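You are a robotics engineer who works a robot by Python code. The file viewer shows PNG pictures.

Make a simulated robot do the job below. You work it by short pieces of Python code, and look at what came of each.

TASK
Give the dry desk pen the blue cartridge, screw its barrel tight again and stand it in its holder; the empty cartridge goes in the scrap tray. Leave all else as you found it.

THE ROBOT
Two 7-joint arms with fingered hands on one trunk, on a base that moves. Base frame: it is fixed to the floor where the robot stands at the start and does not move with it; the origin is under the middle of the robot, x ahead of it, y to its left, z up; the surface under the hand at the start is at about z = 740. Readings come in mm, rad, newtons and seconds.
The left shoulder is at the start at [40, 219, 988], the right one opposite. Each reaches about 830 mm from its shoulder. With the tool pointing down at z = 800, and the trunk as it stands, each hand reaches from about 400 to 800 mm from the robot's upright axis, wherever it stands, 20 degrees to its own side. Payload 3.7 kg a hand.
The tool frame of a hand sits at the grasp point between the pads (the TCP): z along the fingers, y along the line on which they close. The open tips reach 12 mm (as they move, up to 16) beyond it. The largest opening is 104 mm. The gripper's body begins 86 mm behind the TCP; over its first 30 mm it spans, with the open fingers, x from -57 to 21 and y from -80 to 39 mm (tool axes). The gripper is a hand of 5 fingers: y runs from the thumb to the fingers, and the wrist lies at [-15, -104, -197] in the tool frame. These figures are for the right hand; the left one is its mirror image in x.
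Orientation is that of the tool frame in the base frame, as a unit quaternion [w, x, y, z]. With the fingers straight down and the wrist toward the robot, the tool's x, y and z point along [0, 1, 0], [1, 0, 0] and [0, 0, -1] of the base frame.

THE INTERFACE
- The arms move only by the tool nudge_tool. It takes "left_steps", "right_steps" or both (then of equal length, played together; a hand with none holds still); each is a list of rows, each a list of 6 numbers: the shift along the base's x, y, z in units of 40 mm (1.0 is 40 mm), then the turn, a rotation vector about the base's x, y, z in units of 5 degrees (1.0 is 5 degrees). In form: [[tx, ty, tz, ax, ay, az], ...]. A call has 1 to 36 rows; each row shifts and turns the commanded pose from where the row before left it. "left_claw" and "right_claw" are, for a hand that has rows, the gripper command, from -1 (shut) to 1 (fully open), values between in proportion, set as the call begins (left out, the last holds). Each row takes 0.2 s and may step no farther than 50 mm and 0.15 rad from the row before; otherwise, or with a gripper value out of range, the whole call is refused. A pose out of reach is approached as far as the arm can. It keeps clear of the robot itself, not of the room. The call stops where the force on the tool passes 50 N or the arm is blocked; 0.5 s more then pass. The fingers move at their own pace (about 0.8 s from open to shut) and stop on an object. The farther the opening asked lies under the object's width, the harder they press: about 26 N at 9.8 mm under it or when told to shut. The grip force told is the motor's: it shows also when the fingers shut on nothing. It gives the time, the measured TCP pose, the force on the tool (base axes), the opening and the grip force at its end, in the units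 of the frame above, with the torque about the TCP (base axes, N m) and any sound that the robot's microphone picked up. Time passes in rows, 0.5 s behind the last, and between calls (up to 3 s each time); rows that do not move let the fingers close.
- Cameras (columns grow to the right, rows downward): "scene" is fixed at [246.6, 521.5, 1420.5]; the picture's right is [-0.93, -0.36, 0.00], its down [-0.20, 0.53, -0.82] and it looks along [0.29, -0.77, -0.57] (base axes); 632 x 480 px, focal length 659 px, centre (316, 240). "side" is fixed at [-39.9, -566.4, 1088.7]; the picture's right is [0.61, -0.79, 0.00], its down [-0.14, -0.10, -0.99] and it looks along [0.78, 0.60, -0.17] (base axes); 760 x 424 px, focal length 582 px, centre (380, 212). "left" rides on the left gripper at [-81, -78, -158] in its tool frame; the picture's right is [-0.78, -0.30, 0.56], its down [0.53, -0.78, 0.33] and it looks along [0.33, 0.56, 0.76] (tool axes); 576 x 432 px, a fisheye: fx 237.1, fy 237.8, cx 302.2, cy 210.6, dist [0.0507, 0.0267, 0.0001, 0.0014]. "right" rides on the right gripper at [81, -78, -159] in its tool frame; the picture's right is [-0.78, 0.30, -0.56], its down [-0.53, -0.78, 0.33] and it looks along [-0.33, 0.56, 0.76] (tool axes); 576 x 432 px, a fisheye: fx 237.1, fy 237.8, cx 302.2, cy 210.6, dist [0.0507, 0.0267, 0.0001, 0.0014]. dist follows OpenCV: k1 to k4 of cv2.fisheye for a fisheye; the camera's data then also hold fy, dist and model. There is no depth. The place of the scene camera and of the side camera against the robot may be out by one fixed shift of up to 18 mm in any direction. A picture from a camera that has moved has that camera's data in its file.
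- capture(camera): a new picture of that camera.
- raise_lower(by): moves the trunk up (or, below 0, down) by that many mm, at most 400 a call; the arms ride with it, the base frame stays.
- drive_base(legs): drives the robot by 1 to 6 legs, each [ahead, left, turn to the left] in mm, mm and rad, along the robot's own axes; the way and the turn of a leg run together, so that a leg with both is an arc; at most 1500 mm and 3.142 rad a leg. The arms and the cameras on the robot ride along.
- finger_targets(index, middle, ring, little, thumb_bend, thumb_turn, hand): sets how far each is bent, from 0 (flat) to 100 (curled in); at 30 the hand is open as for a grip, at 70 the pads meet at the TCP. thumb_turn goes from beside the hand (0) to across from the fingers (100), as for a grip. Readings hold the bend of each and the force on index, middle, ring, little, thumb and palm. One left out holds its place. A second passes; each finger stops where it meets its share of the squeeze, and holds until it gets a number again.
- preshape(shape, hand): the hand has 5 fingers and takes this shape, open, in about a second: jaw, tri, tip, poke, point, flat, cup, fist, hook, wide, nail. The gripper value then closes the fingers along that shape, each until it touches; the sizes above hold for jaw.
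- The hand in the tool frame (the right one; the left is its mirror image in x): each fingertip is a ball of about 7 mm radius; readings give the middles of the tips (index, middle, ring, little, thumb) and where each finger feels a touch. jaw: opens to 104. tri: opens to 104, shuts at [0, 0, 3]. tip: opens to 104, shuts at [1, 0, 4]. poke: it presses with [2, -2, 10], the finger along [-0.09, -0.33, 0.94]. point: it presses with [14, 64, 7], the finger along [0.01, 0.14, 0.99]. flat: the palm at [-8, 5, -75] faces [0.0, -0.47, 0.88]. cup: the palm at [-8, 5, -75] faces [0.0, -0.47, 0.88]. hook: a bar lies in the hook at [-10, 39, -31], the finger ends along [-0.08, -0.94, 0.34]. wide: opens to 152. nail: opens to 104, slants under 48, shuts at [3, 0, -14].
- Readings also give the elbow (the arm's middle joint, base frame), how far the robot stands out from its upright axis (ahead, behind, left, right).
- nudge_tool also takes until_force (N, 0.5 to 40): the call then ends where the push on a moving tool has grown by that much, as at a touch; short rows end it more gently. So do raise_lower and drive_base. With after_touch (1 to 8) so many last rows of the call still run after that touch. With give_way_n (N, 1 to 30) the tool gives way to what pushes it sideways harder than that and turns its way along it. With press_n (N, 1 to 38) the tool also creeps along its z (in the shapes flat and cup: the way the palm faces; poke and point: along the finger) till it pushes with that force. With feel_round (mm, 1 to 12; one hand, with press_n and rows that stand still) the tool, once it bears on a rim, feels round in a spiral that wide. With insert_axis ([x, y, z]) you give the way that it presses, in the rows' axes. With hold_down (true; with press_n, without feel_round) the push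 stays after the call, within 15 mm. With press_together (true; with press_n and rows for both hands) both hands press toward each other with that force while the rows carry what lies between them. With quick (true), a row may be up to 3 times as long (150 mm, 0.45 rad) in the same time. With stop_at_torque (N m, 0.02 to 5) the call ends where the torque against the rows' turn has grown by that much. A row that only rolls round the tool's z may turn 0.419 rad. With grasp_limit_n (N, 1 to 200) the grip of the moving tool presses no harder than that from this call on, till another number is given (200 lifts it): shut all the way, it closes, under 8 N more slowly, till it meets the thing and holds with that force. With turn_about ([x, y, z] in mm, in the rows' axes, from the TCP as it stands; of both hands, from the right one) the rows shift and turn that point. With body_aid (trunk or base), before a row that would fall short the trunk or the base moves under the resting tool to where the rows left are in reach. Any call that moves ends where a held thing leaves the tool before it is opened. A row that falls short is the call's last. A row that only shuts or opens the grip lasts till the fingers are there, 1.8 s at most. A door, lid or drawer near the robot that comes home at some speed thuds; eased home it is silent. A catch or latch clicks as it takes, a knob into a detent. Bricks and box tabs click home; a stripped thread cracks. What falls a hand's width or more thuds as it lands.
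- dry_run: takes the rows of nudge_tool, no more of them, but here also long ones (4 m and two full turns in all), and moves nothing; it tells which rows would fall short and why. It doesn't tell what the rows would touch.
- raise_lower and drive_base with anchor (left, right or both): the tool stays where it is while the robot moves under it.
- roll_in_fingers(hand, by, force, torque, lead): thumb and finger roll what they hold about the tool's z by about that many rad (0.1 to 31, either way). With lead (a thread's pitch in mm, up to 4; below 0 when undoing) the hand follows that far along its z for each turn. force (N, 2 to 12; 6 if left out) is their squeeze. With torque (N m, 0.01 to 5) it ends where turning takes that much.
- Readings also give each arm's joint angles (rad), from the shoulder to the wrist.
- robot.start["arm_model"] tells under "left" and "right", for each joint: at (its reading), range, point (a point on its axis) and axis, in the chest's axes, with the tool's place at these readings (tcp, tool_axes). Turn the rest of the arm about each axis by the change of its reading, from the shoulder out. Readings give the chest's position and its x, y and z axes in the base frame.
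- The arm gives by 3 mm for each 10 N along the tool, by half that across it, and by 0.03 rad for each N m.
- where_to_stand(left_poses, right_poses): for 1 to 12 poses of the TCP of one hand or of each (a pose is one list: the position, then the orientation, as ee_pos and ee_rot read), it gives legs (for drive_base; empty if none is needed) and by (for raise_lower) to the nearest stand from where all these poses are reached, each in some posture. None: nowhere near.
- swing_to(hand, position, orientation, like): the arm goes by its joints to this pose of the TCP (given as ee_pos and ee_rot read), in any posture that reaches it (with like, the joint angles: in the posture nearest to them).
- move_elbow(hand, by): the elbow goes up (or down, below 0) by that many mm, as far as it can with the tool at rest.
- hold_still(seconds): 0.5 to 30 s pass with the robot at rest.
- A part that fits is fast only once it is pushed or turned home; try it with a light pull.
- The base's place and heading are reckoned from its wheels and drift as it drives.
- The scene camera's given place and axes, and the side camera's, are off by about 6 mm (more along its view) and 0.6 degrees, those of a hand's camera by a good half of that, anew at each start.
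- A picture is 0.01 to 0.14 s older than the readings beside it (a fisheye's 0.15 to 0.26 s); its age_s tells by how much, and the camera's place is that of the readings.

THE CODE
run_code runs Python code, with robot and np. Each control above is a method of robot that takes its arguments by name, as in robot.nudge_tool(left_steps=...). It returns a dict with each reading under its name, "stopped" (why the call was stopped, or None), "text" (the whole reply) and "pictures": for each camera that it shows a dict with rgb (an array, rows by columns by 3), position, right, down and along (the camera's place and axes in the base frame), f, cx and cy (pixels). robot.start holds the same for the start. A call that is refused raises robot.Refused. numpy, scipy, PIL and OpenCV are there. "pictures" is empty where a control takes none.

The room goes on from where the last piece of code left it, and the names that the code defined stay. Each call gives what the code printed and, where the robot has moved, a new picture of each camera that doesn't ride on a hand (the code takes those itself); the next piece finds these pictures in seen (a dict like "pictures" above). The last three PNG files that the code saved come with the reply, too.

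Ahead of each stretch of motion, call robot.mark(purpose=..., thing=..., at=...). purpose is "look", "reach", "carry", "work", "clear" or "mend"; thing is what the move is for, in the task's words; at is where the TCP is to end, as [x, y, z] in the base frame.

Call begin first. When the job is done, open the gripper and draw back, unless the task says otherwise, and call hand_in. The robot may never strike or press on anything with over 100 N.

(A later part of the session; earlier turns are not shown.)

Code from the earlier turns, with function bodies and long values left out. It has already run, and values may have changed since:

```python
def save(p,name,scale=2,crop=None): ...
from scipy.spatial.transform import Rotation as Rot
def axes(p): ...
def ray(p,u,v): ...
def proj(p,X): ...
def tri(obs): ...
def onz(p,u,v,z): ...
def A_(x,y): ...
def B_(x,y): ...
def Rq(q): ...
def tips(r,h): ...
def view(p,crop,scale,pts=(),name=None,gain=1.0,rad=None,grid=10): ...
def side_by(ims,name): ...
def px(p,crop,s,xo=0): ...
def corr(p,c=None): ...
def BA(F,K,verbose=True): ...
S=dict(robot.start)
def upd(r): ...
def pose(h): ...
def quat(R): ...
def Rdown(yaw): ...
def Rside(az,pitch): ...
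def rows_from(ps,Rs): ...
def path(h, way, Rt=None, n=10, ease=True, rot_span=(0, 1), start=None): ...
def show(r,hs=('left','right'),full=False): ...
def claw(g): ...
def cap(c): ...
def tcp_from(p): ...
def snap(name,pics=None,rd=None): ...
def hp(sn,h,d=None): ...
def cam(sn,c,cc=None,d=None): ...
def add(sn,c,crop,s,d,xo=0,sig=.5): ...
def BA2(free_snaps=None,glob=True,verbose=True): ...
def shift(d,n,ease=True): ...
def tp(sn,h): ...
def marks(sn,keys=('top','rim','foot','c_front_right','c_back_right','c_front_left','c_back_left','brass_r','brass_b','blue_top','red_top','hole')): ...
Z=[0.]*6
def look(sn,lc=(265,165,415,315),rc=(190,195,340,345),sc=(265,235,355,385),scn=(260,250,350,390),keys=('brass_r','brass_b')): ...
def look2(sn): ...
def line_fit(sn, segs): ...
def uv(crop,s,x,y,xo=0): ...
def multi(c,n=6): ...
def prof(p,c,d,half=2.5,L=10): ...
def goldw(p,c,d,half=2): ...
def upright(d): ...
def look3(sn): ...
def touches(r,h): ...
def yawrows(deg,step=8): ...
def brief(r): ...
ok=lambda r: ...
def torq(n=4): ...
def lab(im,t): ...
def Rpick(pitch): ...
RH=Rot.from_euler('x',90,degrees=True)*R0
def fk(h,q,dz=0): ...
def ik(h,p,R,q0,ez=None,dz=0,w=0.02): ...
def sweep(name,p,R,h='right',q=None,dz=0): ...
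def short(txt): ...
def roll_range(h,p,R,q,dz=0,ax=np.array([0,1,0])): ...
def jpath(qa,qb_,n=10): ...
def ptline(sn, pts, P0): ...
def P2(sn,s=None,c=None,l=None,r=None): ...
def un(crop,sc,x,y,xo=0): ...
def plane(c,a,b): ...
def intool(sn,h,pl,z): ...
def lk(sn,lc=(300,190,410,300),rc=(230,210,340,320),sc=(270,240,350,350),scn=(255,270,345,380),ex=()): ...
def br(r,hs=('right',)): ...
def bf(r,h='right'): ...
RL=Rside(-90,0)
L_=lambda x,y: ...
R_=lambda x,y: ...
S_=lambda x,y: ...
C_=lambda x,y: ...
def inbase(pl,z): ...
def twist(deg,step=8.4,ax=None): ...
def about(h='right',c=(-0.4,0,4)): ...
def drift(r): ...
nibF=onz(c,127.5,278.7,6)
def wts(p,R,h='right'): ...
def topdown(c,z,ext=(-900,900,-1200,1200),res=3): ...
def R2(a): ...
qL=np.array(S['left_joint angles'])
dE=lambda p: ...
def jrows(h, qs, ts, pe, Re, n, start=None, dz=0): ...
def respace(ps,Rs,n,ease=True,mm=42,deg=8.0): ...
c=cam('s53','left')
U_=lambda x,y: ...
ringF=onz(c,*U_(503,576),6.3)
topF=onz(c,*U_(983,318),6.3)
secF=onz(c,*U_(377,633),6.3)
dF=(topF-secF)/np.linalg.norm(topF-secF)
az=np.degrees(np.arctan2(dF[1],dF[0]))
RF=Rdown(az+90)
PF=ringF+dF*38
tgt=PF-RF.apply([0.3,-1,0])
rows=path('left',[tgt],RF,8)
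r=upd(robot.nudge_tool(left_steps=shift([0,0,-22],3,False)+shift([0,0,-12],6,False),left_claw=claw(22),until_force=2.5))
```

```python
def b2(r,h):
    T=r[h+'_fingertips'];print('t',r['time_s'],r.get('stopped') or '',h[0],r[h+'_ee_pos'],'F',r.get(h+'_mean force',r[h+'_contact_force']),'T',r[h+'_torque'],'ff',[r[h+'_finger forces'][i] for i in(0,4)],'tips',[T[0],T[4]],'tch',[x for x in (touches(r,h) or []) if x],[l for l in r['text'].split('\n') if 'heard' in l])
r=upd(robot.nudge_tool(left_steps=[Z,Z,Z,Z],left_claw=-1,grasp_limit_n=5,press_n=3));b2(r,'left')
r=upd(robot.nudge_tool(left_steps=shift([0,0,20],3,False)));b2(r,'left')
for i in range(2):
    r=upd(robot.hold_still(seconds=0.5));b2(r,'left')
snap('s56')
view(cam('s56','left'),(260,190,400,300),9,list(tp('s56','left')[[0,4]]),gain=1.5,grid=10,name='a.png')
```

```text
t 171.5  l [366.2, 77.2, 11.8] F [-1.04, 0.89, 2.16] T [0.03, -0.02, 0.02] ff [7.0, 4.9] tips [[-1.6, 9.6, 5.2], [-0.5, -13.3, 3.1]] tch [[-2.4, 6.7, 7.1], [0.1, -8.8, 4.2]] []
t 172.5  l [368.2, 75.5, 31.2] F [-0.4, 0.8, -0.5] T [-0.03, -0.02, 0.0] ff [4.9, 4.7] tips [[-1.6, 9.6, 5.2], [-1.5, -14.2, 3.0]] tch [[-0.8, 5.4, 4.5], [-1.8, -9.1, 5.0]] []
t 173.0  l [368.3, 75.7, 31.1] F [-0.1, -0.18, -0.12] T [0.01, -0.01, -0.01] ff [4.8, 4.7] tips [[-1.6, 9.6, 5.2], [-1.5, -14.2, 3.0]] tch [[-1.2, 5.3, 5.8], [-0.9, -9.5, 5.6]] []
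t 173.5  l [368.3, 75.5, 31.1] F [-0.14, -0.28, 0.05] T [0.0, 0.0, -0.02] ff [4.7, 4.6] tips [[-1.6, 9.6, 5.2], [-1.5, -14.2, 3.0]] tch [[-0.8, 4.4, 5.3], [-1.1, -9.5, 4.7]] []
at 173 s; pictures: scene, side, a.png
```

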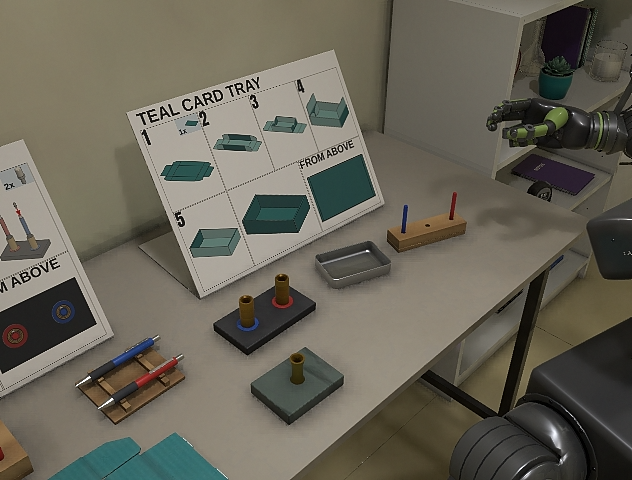

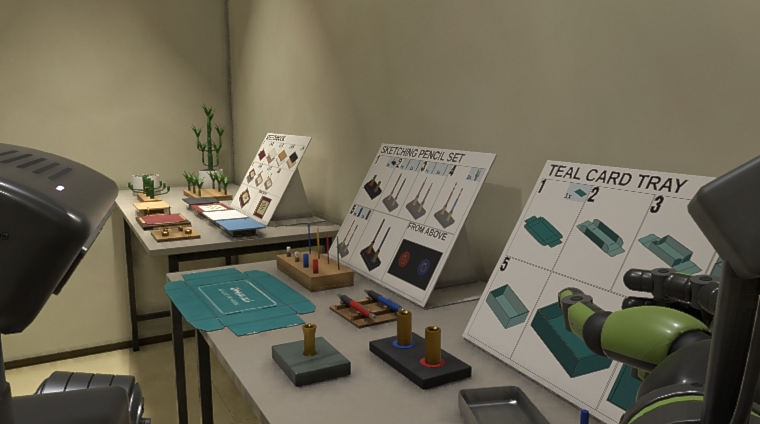

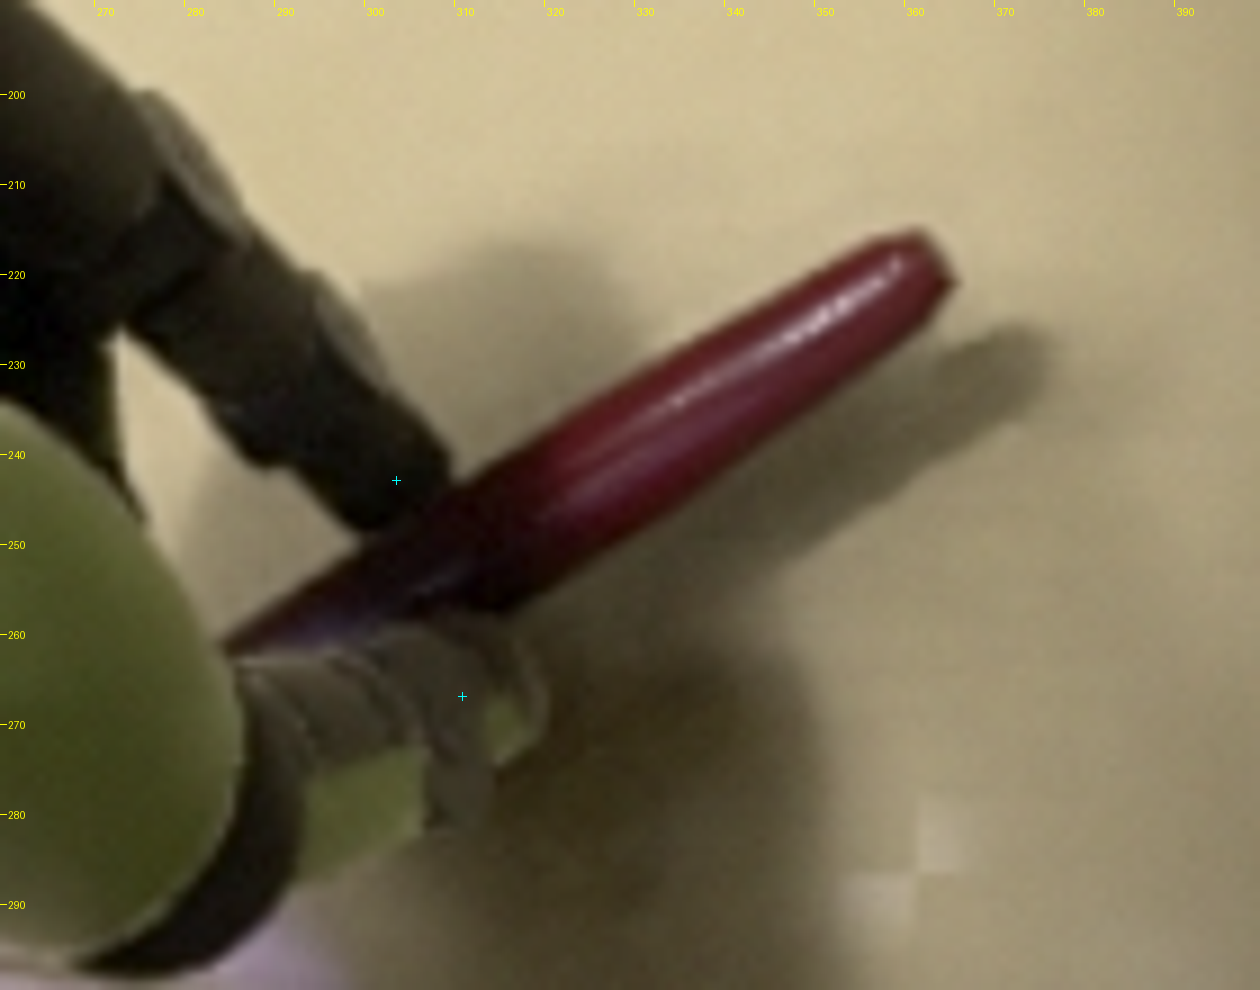

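```python
robot.mark(purpose='mend',thing='fallen desk pen',at=[368,76,160])
r=upd(robot.nudge_tool(left_steps=shift([0,0,130],7)));b2(r,'left')
tl=[x for x in (touches(r,'left') or []) if x]
if len(tl)==2 and np.mean([x[2] for x in tl])<6.3:
    robot.mark(purpose='mend',thing='fallen desk pen',at=[368,76,462])
    r=upd(robot.raise_lower(by=302));b2(r,'left')
    x_,y_,h_=S['robot x, y, heading'];dth=-h_
    leg=R2(-dth/2)@(R2(-h_)@np.array([-x_,-y_]))/np.sinc(dth/2/np.pi);print(leg,dth)
    robot.mark(purpose='mend',thing='fallen desk pen',at=[116,373,462])
    r=upd(robot.drive_base(legs=[[float(leg[0]),float(leg[1]),float(dth)]]));b2(r,'left')
    print(S['robot x, y, heading'],S['chest position'],S['left_joint angles'],S['right_ee_pos'])
snap('s57')
view(cam('s57','left'),(260,190,400,300),9,list(tp('s57','left')[[0,4]]),gain=1.3,grid=10,name='a.png')
```

```text
t 175.3  l [366.4, 76.0, 159.9] F [-0.5, 0.6, -0.1] T [0.0, -0.04, 0.02] ff [4.8, 4.6] tips [[-1.6, 9.6, 5.2], [-1.5, -14.2, 3.0]] tch [[0.0, 4.3, 5.5], [-0.9, -9.3, 4.7]] []
t 179.5  l [368.0, 75.4, 461.6] F [-1.0, 0.5, -0.2] T [0.01, 0.04, -0.01] ff [5.3, 5.0] tips [[-1.6, 10.3, 3.9], [-1.4, -13.8, 3.3]] tch [[-1.2, 6.0, 5.3], [-1.7, -8.5, 3.3]] []
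[-100.11999545  129.35501914] 0.653
t 181.8  l [114.9, 375.0, 462.1] F [-0.4, -0.7, -0.3] T [0.02, -0.02, 0.01] ff [5.4, 5.1] tips [[-1.6, 10.3, 3.9], [-1.4, -13.8, 3.3]] tch [[-1.0, 6.4, 4.7], [-0.9, -8.0, 4.3]] []
[-1.5, 3.5, -0.001] [-2.8, 1.9, 1064.1] [-0.463, 0.482, -0.262, 1.705, 0.024, -1.707, 2.69] [407.7, -97.5, 1267.3]
at 182 s; pictures: scene, side, a.png
```

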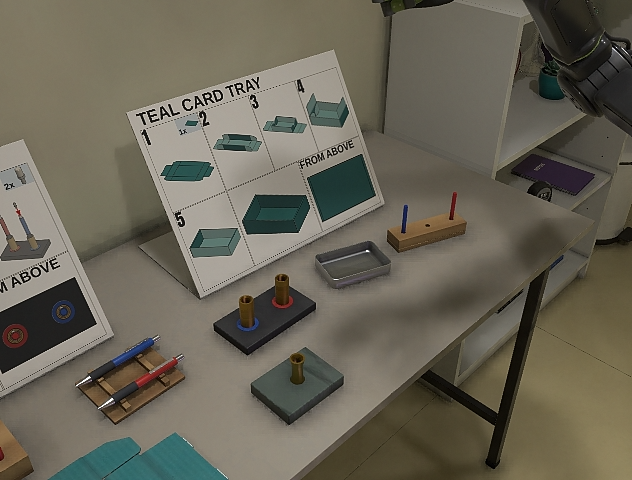

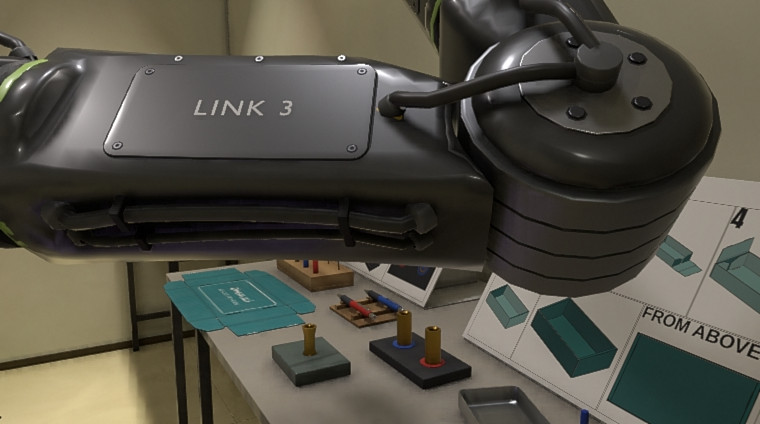

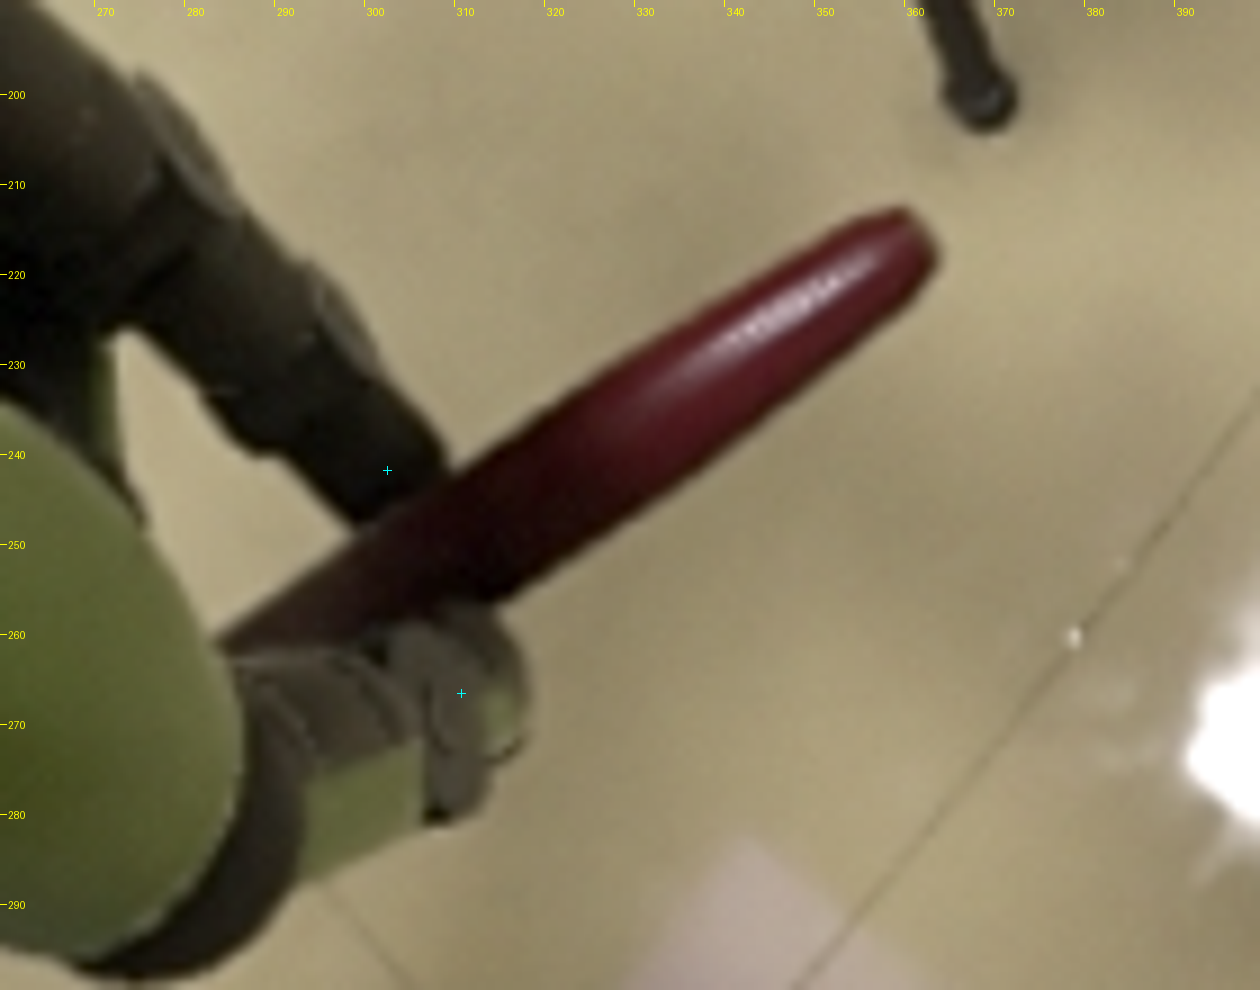

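```python
q0=np.array(S['left_joint angles'])
qb,e1,_=ik('left',np.array([350,190,870.]),Rside(-90,18),np.array([-0.43,1.15,0.09,2.24,1.94,-0.4,0.41]))
qa,e2,_=ik('left',np.array([445,50,925.]),Rside(-90,4),np.array([0.33,0.75,-0.47,2.13,1.24,-0.48,1.19]))
goal=np.array([490.5,-46.5,902.])
qg,e3,_=ik('left',goal,RL,qL);print(e1,e2,e3)
_,ps,Rs=jrows('left',[q0,qb,qa,qg],[0,.64,.85,1],goal,RL,120)
lr,PL,RLs=respace(ps,Rs,36)
for i in range(0,37,3):
    nb=PL[i]+RLs[i].apply([86,-1,5]);print(PL[i].round(),'nib',nb.round(),dE(nb).round())
print(np.linalg.norm(np.array(lr)[:,:3],axis=1).max()*40,np.linalg.norm(np.array(lr)[:,3:],axis=1).max()*5)
print(robot.dry_run(left_steps=lr)['text'][:300])
```

```text
2.0452713868765906e-05 9.424595888866025e-07 4.404597477520034e-05
[115. 375. 462.] nib [ 52. 316. 457.] 453.0
[105. 371. 463.] nib [ 38. 317. 470.] 466.0
[100. 360. 480.] nib [ 25. 323. 502.] 480.0
[113. 346. 515.] nib [ 30. 332. 536.] 479.0
[138. 331. 563.] nib [ 52. 338. 569.] 462.0
[169. 314. 618.] nib [ 88. 338. 601.] 428.0
[204. 294. 678.] nib [137. 327. 635.] 379.0
[242. 268. 742.] nib [198. 304. 678.] 314.0
[289. 235. 812.] nib [272. 268. 734.] 232.0
[359. 182. 875.] nib [358. 201. 791.] 126.0
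[420.  97. 912.] nib [419. 103. 826.] 31.0
[471.   1. 922.] nib [470.  -2. 836.] -57.0
[490. -46. 902.] nib [490. -52. 816.] -95.0
36.90143286096906 7.029314643163241
every row is in reach
left fingertips at the last pose, as now bent (base frame): [[502.0, -51.0, 903.0], [489.0, 10.0, 893.0], [486.0, 17.0, 877.0], [485.0, 22.0, 866.0], [478.0, -50.0, 903.0]]
at 182 s; pictures: scene, side
```

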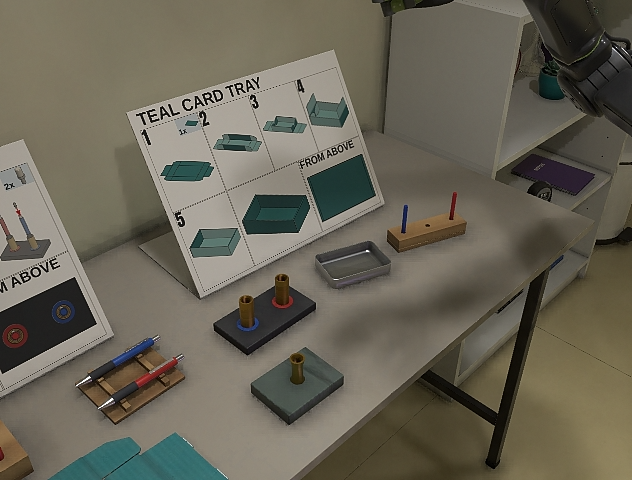

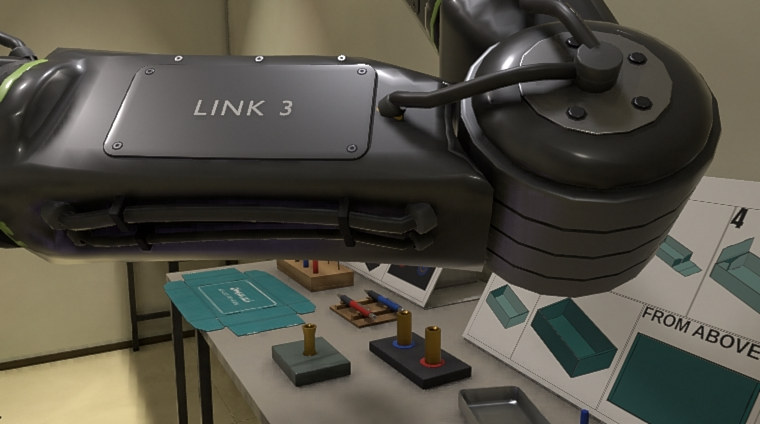

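```python
robot.mark(purpose='mend',thing='fallen desk pen',at=[490.5,-46.5,902])
r=upd(robot.nudge_tool(left_steps=lr));b2(r,'left');print(S['left_joint angles'],S['left_elbow'])
snap('s58');m=list(tp('s58','left')[[0,4]])+[np.array([489,-51.5,798.3])]
side_by([view(cam('s58','side'),(260,230,360,350),8,m,gain=1.6,grid=20),view(cam('s58','scene'),(250,250,350,380),7.4,m,gain=1.6,grid=20)],'c.png')
view(cam('s58','left'),(200,180,400,340),6,m+marks('s58',('brass_r','brass_b')),gain=1.5,grid=20,name='a.png')
```

```text
t 190.0  l [491.5, -46.6, 898.3] F [0.4, -0.2, 0.1] T [0.02, -0.02, -0.01] ff [5.0, 4.9] tips [[-1.1, 9.5, 4.2], [-0.4, -13.5, 3.1]] tch [[-0.9, 6.5, 5.1], [-1.5, -8.0, 4.7]] []
[0.307, 0.229, -0.44, 1.859, 1.107, -0.581, 0.92] [152.5, 285.0, 774.6]
at 190 s; pictures: scene, side, c.png, a.png
```

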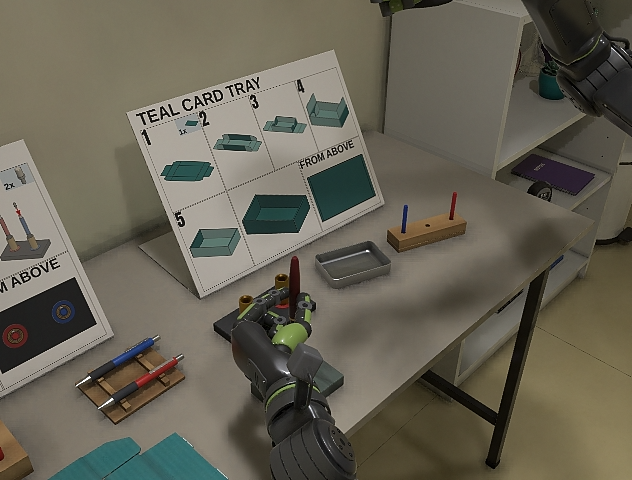

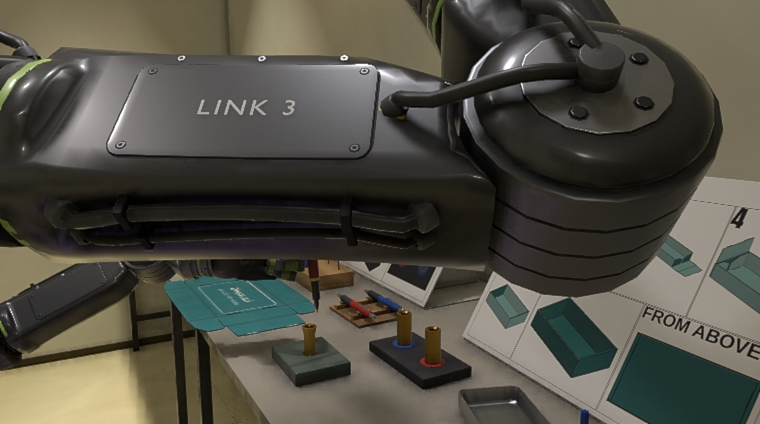

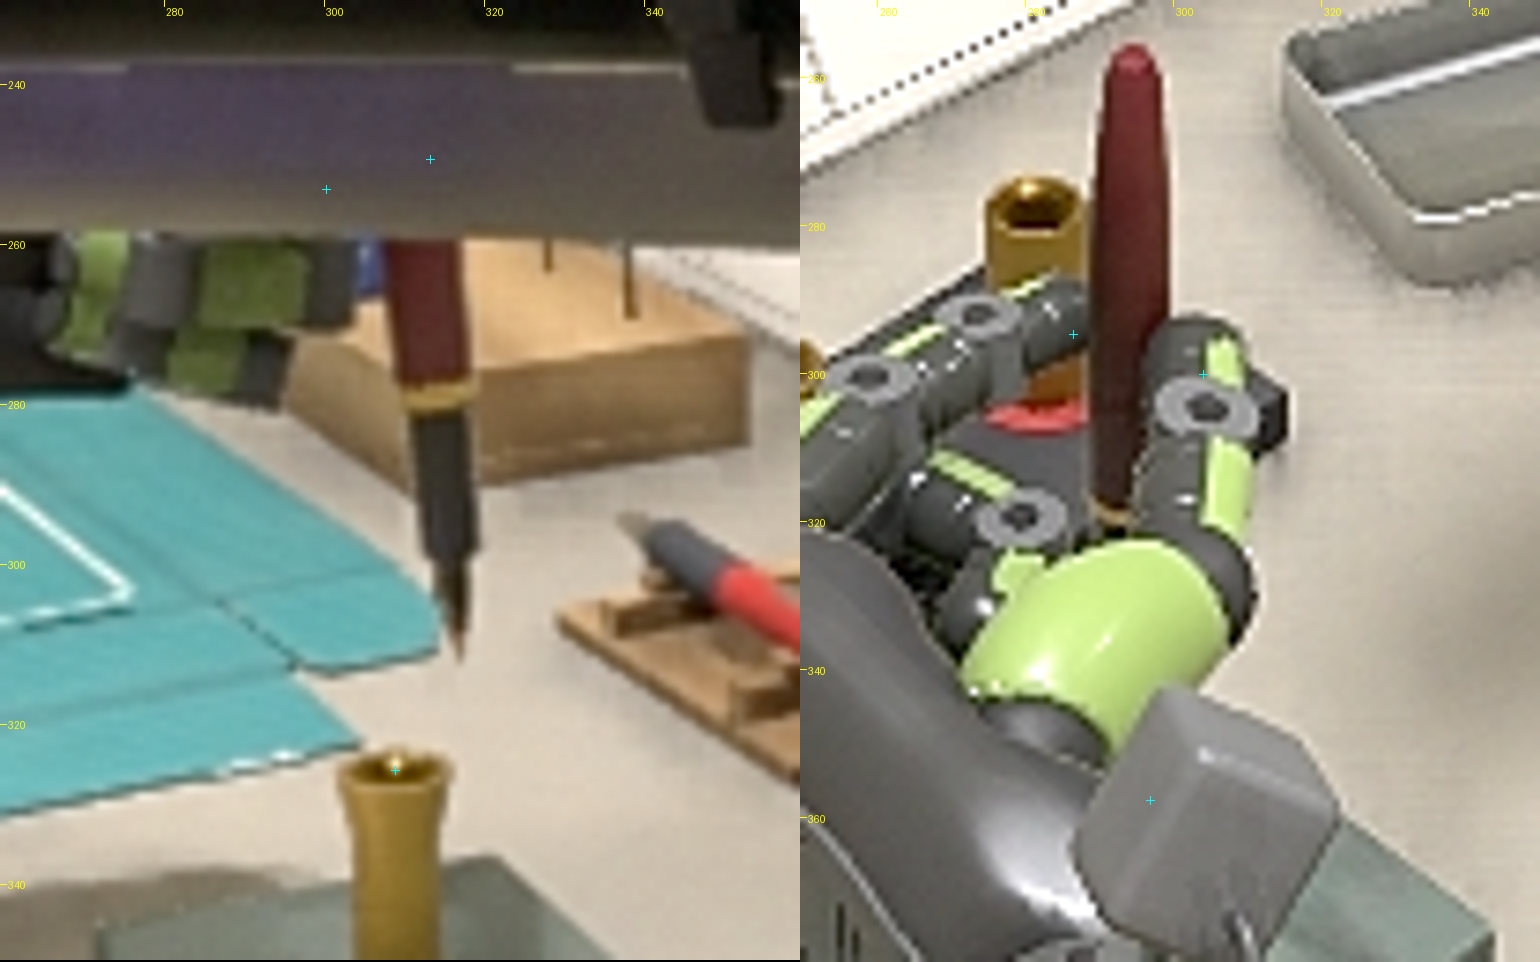

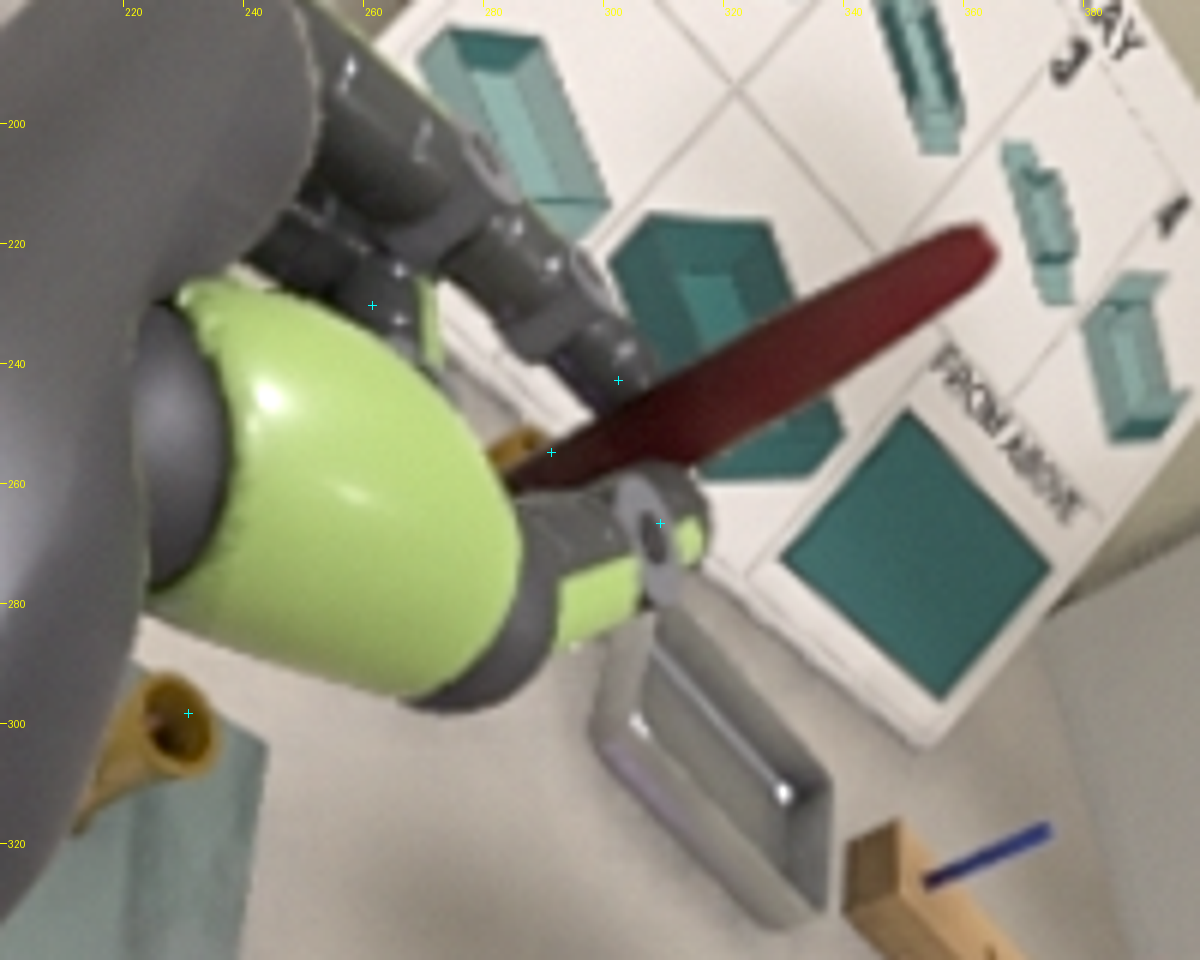

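```python
sn='s58';S_=lambda x,y:un((260,230),8,x,y);C_=lambda x,y:un((250,250),7.4,x,y,800)
ps_=plane(cam(sn,'side'),S_(450,551),S_(423,240));pc=plane(cam(sn,'scene'),C_(1113,510),C_(1132,58))
print('ring',P2(sn,s=S_(440,395),c=C_(1114,506)))
for z in(818,863,900,959):print(z,inbase([ps_,pc],z)[0])
pl_=plane(cam(sn,'left'),un((200,180),6,690,412),un((200,180),6,986,240))
print(tp(sn,'left')[[0,4]],pose('left')[1].as_matrix().round(3))
o,d_=ray(cam(sn,'side'),*S_(459,662));print(o+d_*((495-o[0])/d_[0]))
print(onz(cam(sn,'left'),*un((200,180),6,175,725),798.5))
```

```text
ring (array([496.7, -55.4, 860.9]), [0.6, 0.6])
818 [499.2 -56.6]
863 [496.4 -55.3]
900 [494.2 -54.2]
959 [490.5 -52.4]
[[501.00838318 -50.78318323 899.39161682]
 [478.00622779 -49.72778754 898.69377221]] [[-0.     1.     0.002]
 [ 0.002  0.002 -1.   ]
 [-1.     0.    -0.002]]
[495.         -60.71416699 817.25281159]
[486.6 -47.6 798.5]
at 190 s; pictures: none, as the robot has not moved
```

```python
p,R=pose('left');dd=np.array([-6.1,3.0,96]);dd/=np.linalg.norm(dd);U=upright(dd)
pin=np.array([-1,-2,5.5]);R1=U*R
p1=p+R.apply(pin)+[-5.2,2.7,-8]-R1.apply(pin)
rows=path('left',[p1],R1,3)+shift([0,0,-43.5],9)
robot.mark(purpose='mend',thing='fallen desk pen',at=list(map(float,p1+[0,0,-43.5])))
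r=upd(robot.nudge_tool(left_steps=rows,until_force=2.5));b2(r,'left')
snap('s59');m=list(tp('s59','left')[[0,4]])+[np.array([489,-51.5,z]) for z in(798.3,810,907.5)]
side_by([view(cam('s59','side'),(260,250,360,370),8,m,gain=1.6,grid=20),view(cam('s59','scene'),(250,270,350,400),7.4,m,gain=1.6,grid=20)],'c.png')
```

```text
t 192.3 stopped in row 8 (left hand): the force on the tool changed by as much as was asked; the commanded pose now lies on the row's line, as far along as the tool got l [485.7, -43.8, 880.4] F [0.0, -0.7, 1.6] T [0.04, 0.03, 0.0] ff [5.3, 5.1] tips [[-1.1, 9.5, 4.2], [-0.4, -12.8, 2.3]] tch [[-1.3, 6.3, 5.9], [-1.5, -7.9, 4.3]] []
at 192 s; pictures: scene, side, c.png
```

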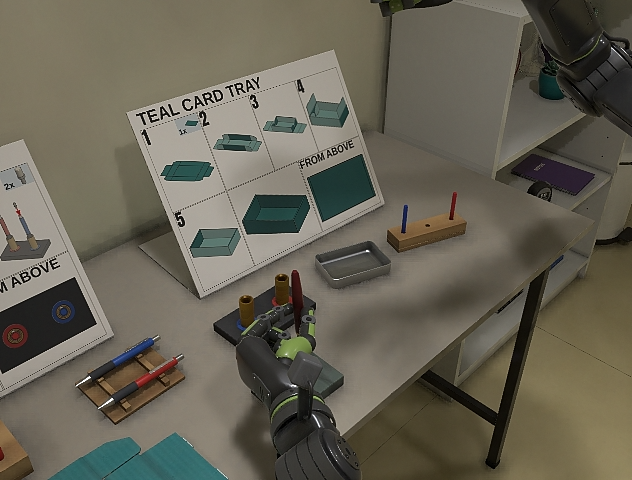

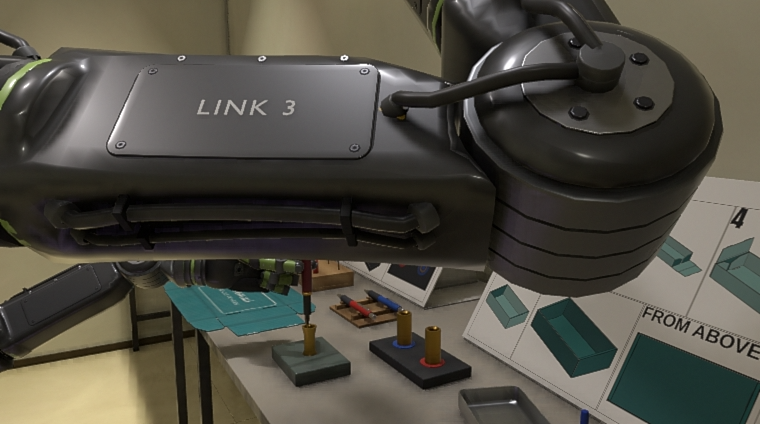

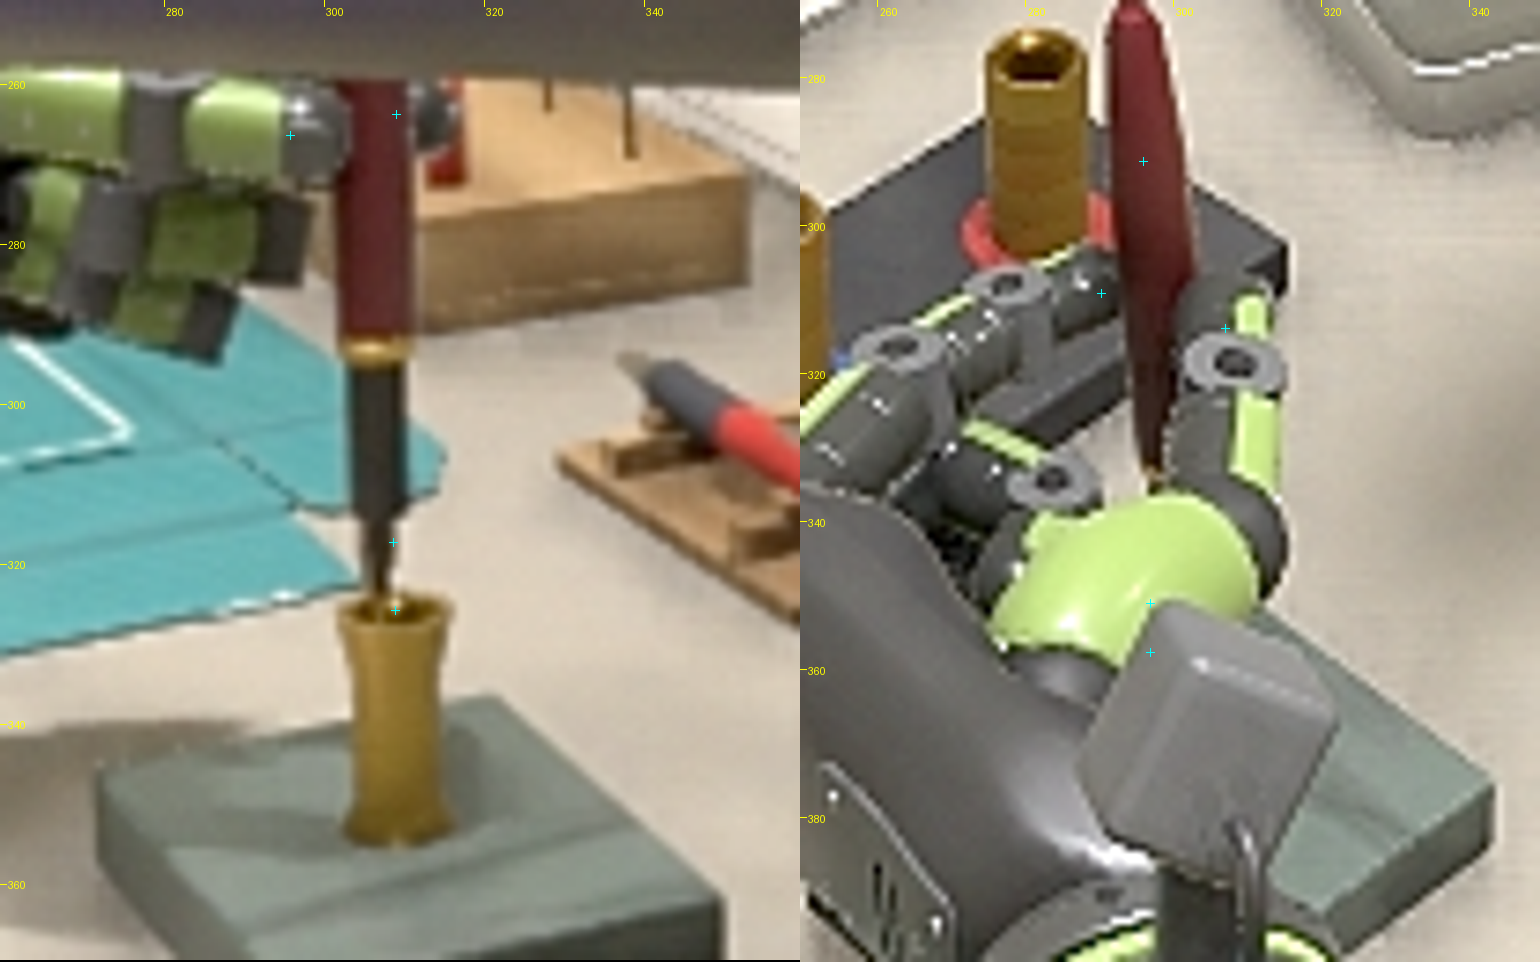

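```python
sn='s59';S_=lambda x,y:un((260,250),8,x,y);C_=lambda x,y:un((250,270),7.4,x,y,800)
ps_=plane(cam(sn,'side'),S_(379,518),S_(374,170));pc=plane(cam(sn,'scene'),C_(1152,250),C_(1129,15))
for z in(800,843,882,940):print(z,inbase([ps_,pc],z)[0])
print('ring',P2(sn,s=S_(377,348),c=C_(1163,470)))
r=upd(robot.hold_still(seconds=0.5));b2(r,'left')
```

```text
800 [482.7 -54.3]
843 [484.9 -52.5]
882 [486.9 -51. ]
940 [489.9 -48.6]
ring (array([486.3, -50.7, 843.3]), [0.7, 0.7])
t 192.8  l [485.7, -43.8, 880.4] F [-0.06, -0.12, 1.49] T [0.01, 0.01, -0.04] ff [5.3, 5.1] tips [[-1.1, 9.5, 4.2], [-0.4, -12.8, 2.3]] tch [[-1.2, 6.0, 5.4], [-1.8, -7.9, 4.1]] []
at 193 s; pictures: scene, side
```

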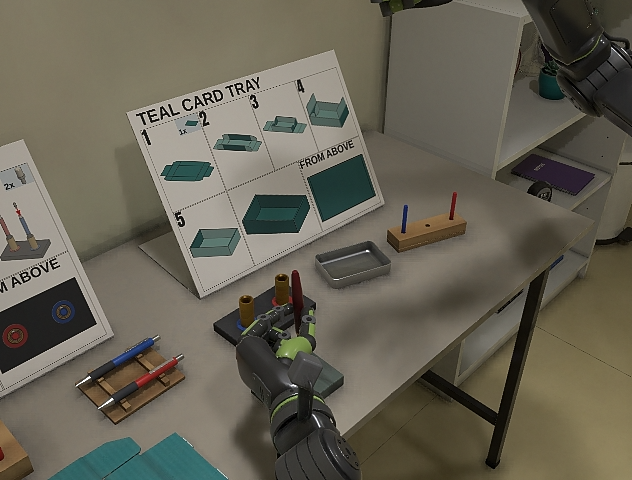

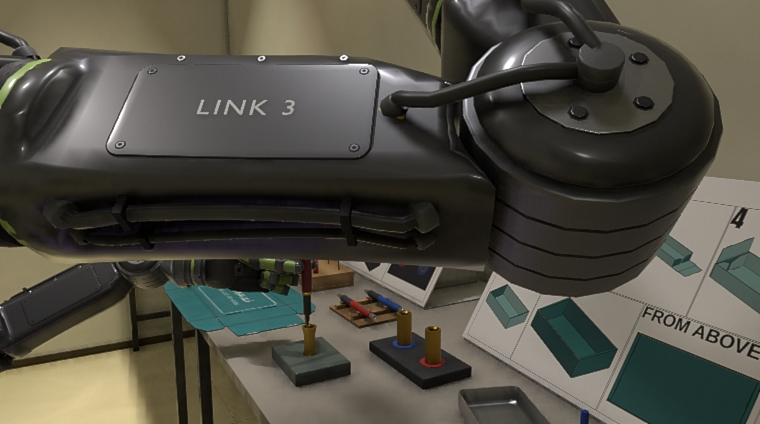

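```python
p_=multi('scene',6)
view(p_,(280,265,320,340),14,[np.array([489,-51.5,z]) for z in(843,882,940)],gain=1.7,grid=10,name='a.png')
pc=plane(cam(sn,'scene'),C_(1177,470),C_(1130,20))
for z in(800,843,882,940):print(z,inbase([ps_,pc],z)[0])
```

```text
800 [482.1 -54.9]
843 [484.5 -53. ]
882 [486.7 -51.2]
940 [489.9 -48.6]
at 193 s; pictures: a.png
```

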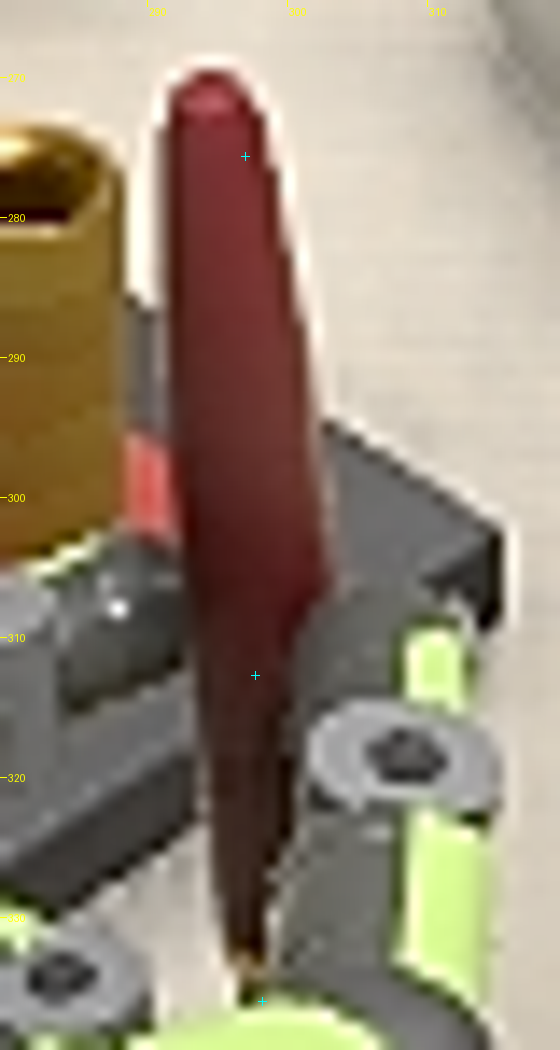

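```python
p,R=pose('left');dd=np.array([7.2,5.6,140]);dd/=np.linalg.norm(dd);U=upright(dd)
R1=U*R;p1=p+R.apply(pin)+[2.0,-0.4,4]-R1.apply(pin)
rows=shift([0,0,4],1)+path('left',[p1],R1,3,start=(p+[0,0,4],R))+shift([0,0,-22],5,False)
robot.mark(purpose='mend',thing='fallen desk pen',at=list(map(float,p1+[0,0,-37])))
r=upd(robot.nudge_tool(left_steps=rows,until_force=3));b2(r,'left')
if not r['stopped']:
    r=upd(robot.nudge_tool(left_steps=shift([0,0,-15],4,False),until_force=3));b2(r,'left')
snap('s60');m=list(tp('s60','left')[[0,4]])+[np.array([489,-51.5,z]) for z in(798.3,810,907.5)]
side_by([view(cam('s60','side'),(260,250,360,370),8,m,gain=1.6,grid=20),view(cam('s60','scene'),(250,270,350,400),7.4,m,gain=1.6,grid=20)],'c.png')
```

```text
t 195.0  l [489.3, -44.8, 862.3] F [0.1, 0.6, 0.0] T [0.0, 0.01, 0.0] ff [5.1, 5.1] tips [[-1.1, 9.5, 4.2], [-0.4, -12.6, 2.4]] tch [[-0.6, 5.8, 4.7], [-1.1, -8.2, 4.1]] []
t 196.1  l [486.3, -44.5, 847.5] F [0.5, -0.3, 0.5] T [0.01, -0.04, 0.03] ff [4.9, 4.7] tips [[-1.1, 9.7, 4.9], [-2.4, -12.8, 3.1]] tch [[-1.1, 5.9, 4.9], [-2.2, -7.9, 3.9]] []
at 196 s; pictures: scene, side, c.png
```

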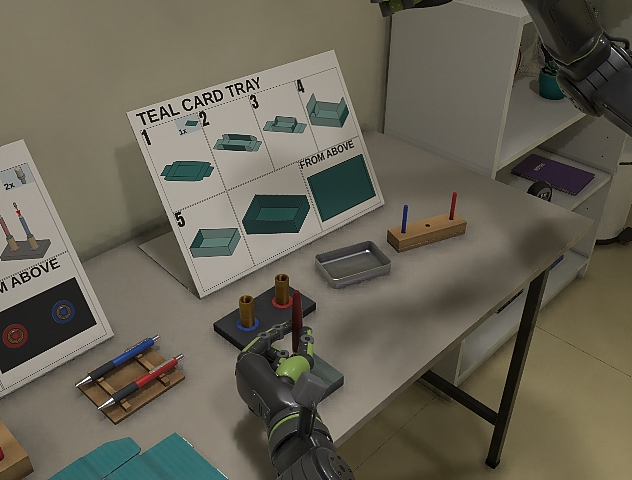

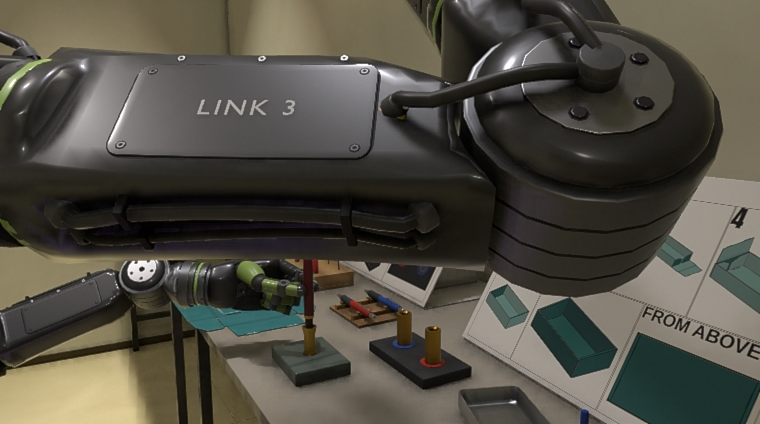

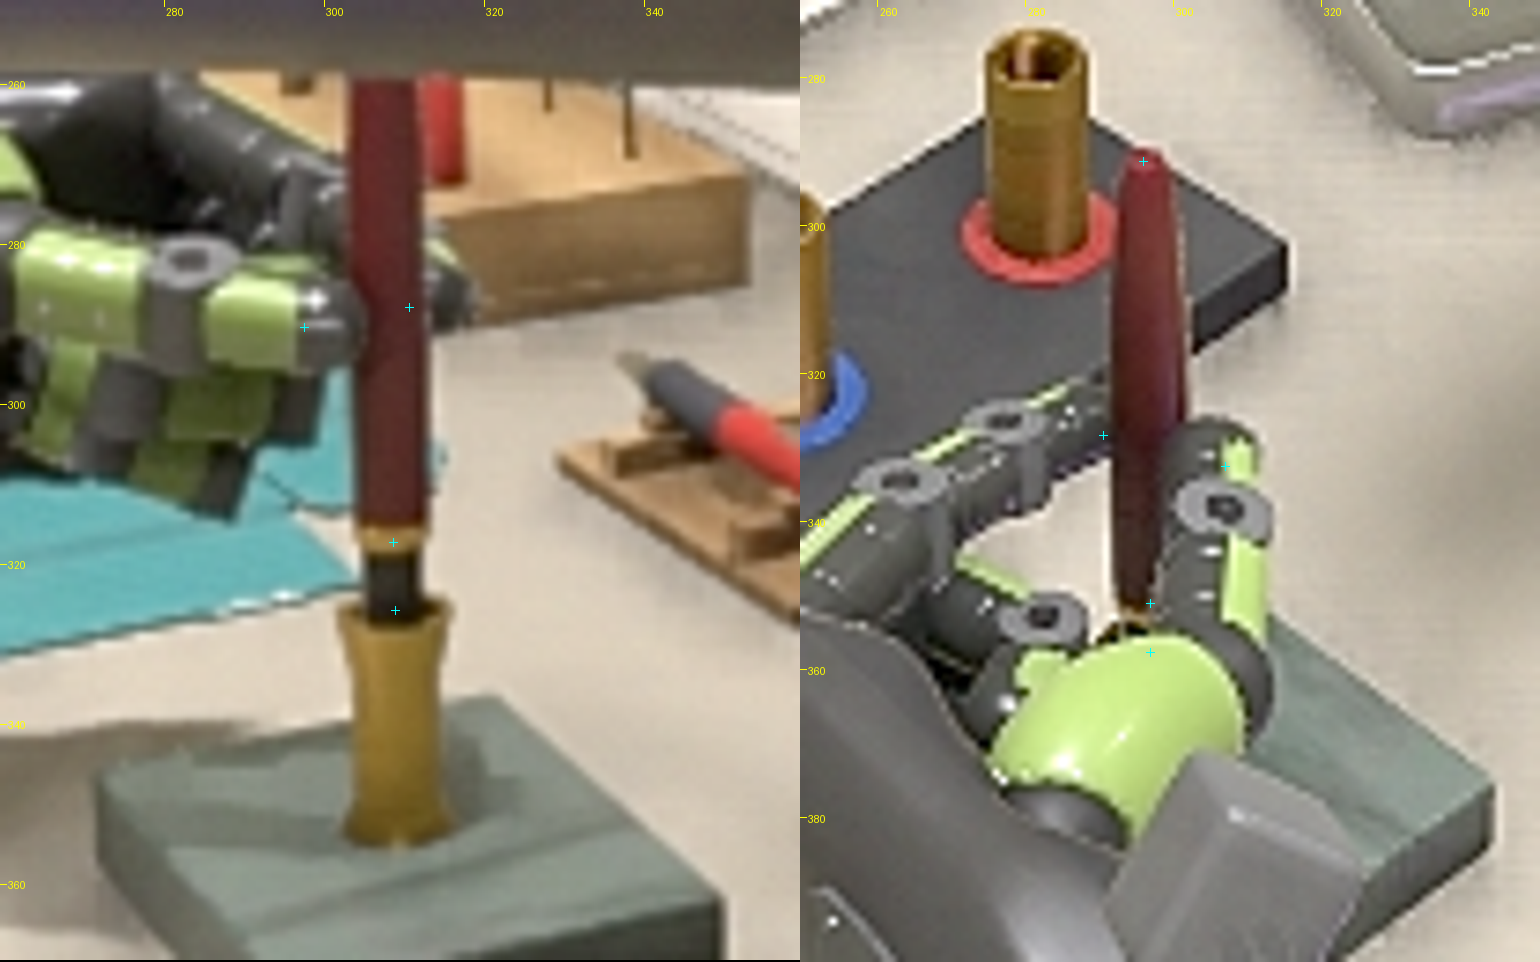

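```python
OFF=np.array([3,-2.3,0.3])
_snap0=snap
def snap(name,pics=None,rd=None):
    s=_snap0(name,pics,rd)
    for h in('left','right'): s['d'][h][:3]=OFF
    return s
PEN=np.array([489,-51.5,0])-OFF
def Rz(a):return Rot.from_euler('z',a,degrees=True)
RR=Rz(-20)*RH
gR=PEN+[0,0,862]-RR.apply([0,-1,3.6]);preR=gR-RR.apply([0,0,26]);print(gR,preR)
n=16
rr=path('right',[[430,-115,960],preR],RR,n)
lr=[Z,Z,Z]+path('left',[[487,-10,842],[487,-2,817]],RL,n-3)
print(robot.dry_run(left_steps=lr,right_steps=rr)['text'][:200])
robot.mark(purpose='reach',thing='barrel of the desk pen',at=list(map(float,preR)))
r=upd(robot.nudge_tool(left_steps=lr,right_steps=rr,left_claw=claw(40),right_claw=claw(26)));br(r,('left','right'))
r=upd(robot.preshape(shape='tri',hand='left'))
print(S['right_joint angles'],S['right_elbow'])
EX=[np.array([489,-51.5,z]) for z in(798.3,810,907.5)]
lk('s61',lc=(270,170,400,300),rc=(220,180,370,330),sc=(260,230,360,350),scn=(250,270,350,390),ex=EX)
```

```text
[485.7084201  -52.92491358 861.7       ] [476.81589638 -77.35692172 861.7       ]
every row is in reach
left fingertips at the last pose, as now bent (base frame): [[499.0, -7.0, 818.0], [487.0, 55.0, 807.0], [484.0, 62.0, 791.0], [483.0, 67.0, 780.0], [476.0, -5.0, 818.0]]
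right f
t 200.4 
   l [489.4, -0.5, 816.6] F [-0.4, -0.5, -0.9] T [-0.02, -0.03, 0.0] ff [0.0, 0.0, 0.1] tips [[0.1, 26.5, 4.2], [9.1, -4.2, -46.8], [0.3, -27.9, 3.9]] tch []
   r [476.5, -76.7, 862.4] F [0.2, -0.1, -0.1] T [-0.03, -0.03, 0.03] ff [0.0, 0.0, 0.1] tips [[9.5, 19.6, 4.3], [-9.2, 20.1, 4.2], [0.9, -21.0, 3.2]] tch []
[0.096, 0.661, -0.518, 2.054, 0.037, -0.202, 2.155] [79.2, -402.6, 812.1]
at 201 s; pictures: scene, side, b.png, c.png
```

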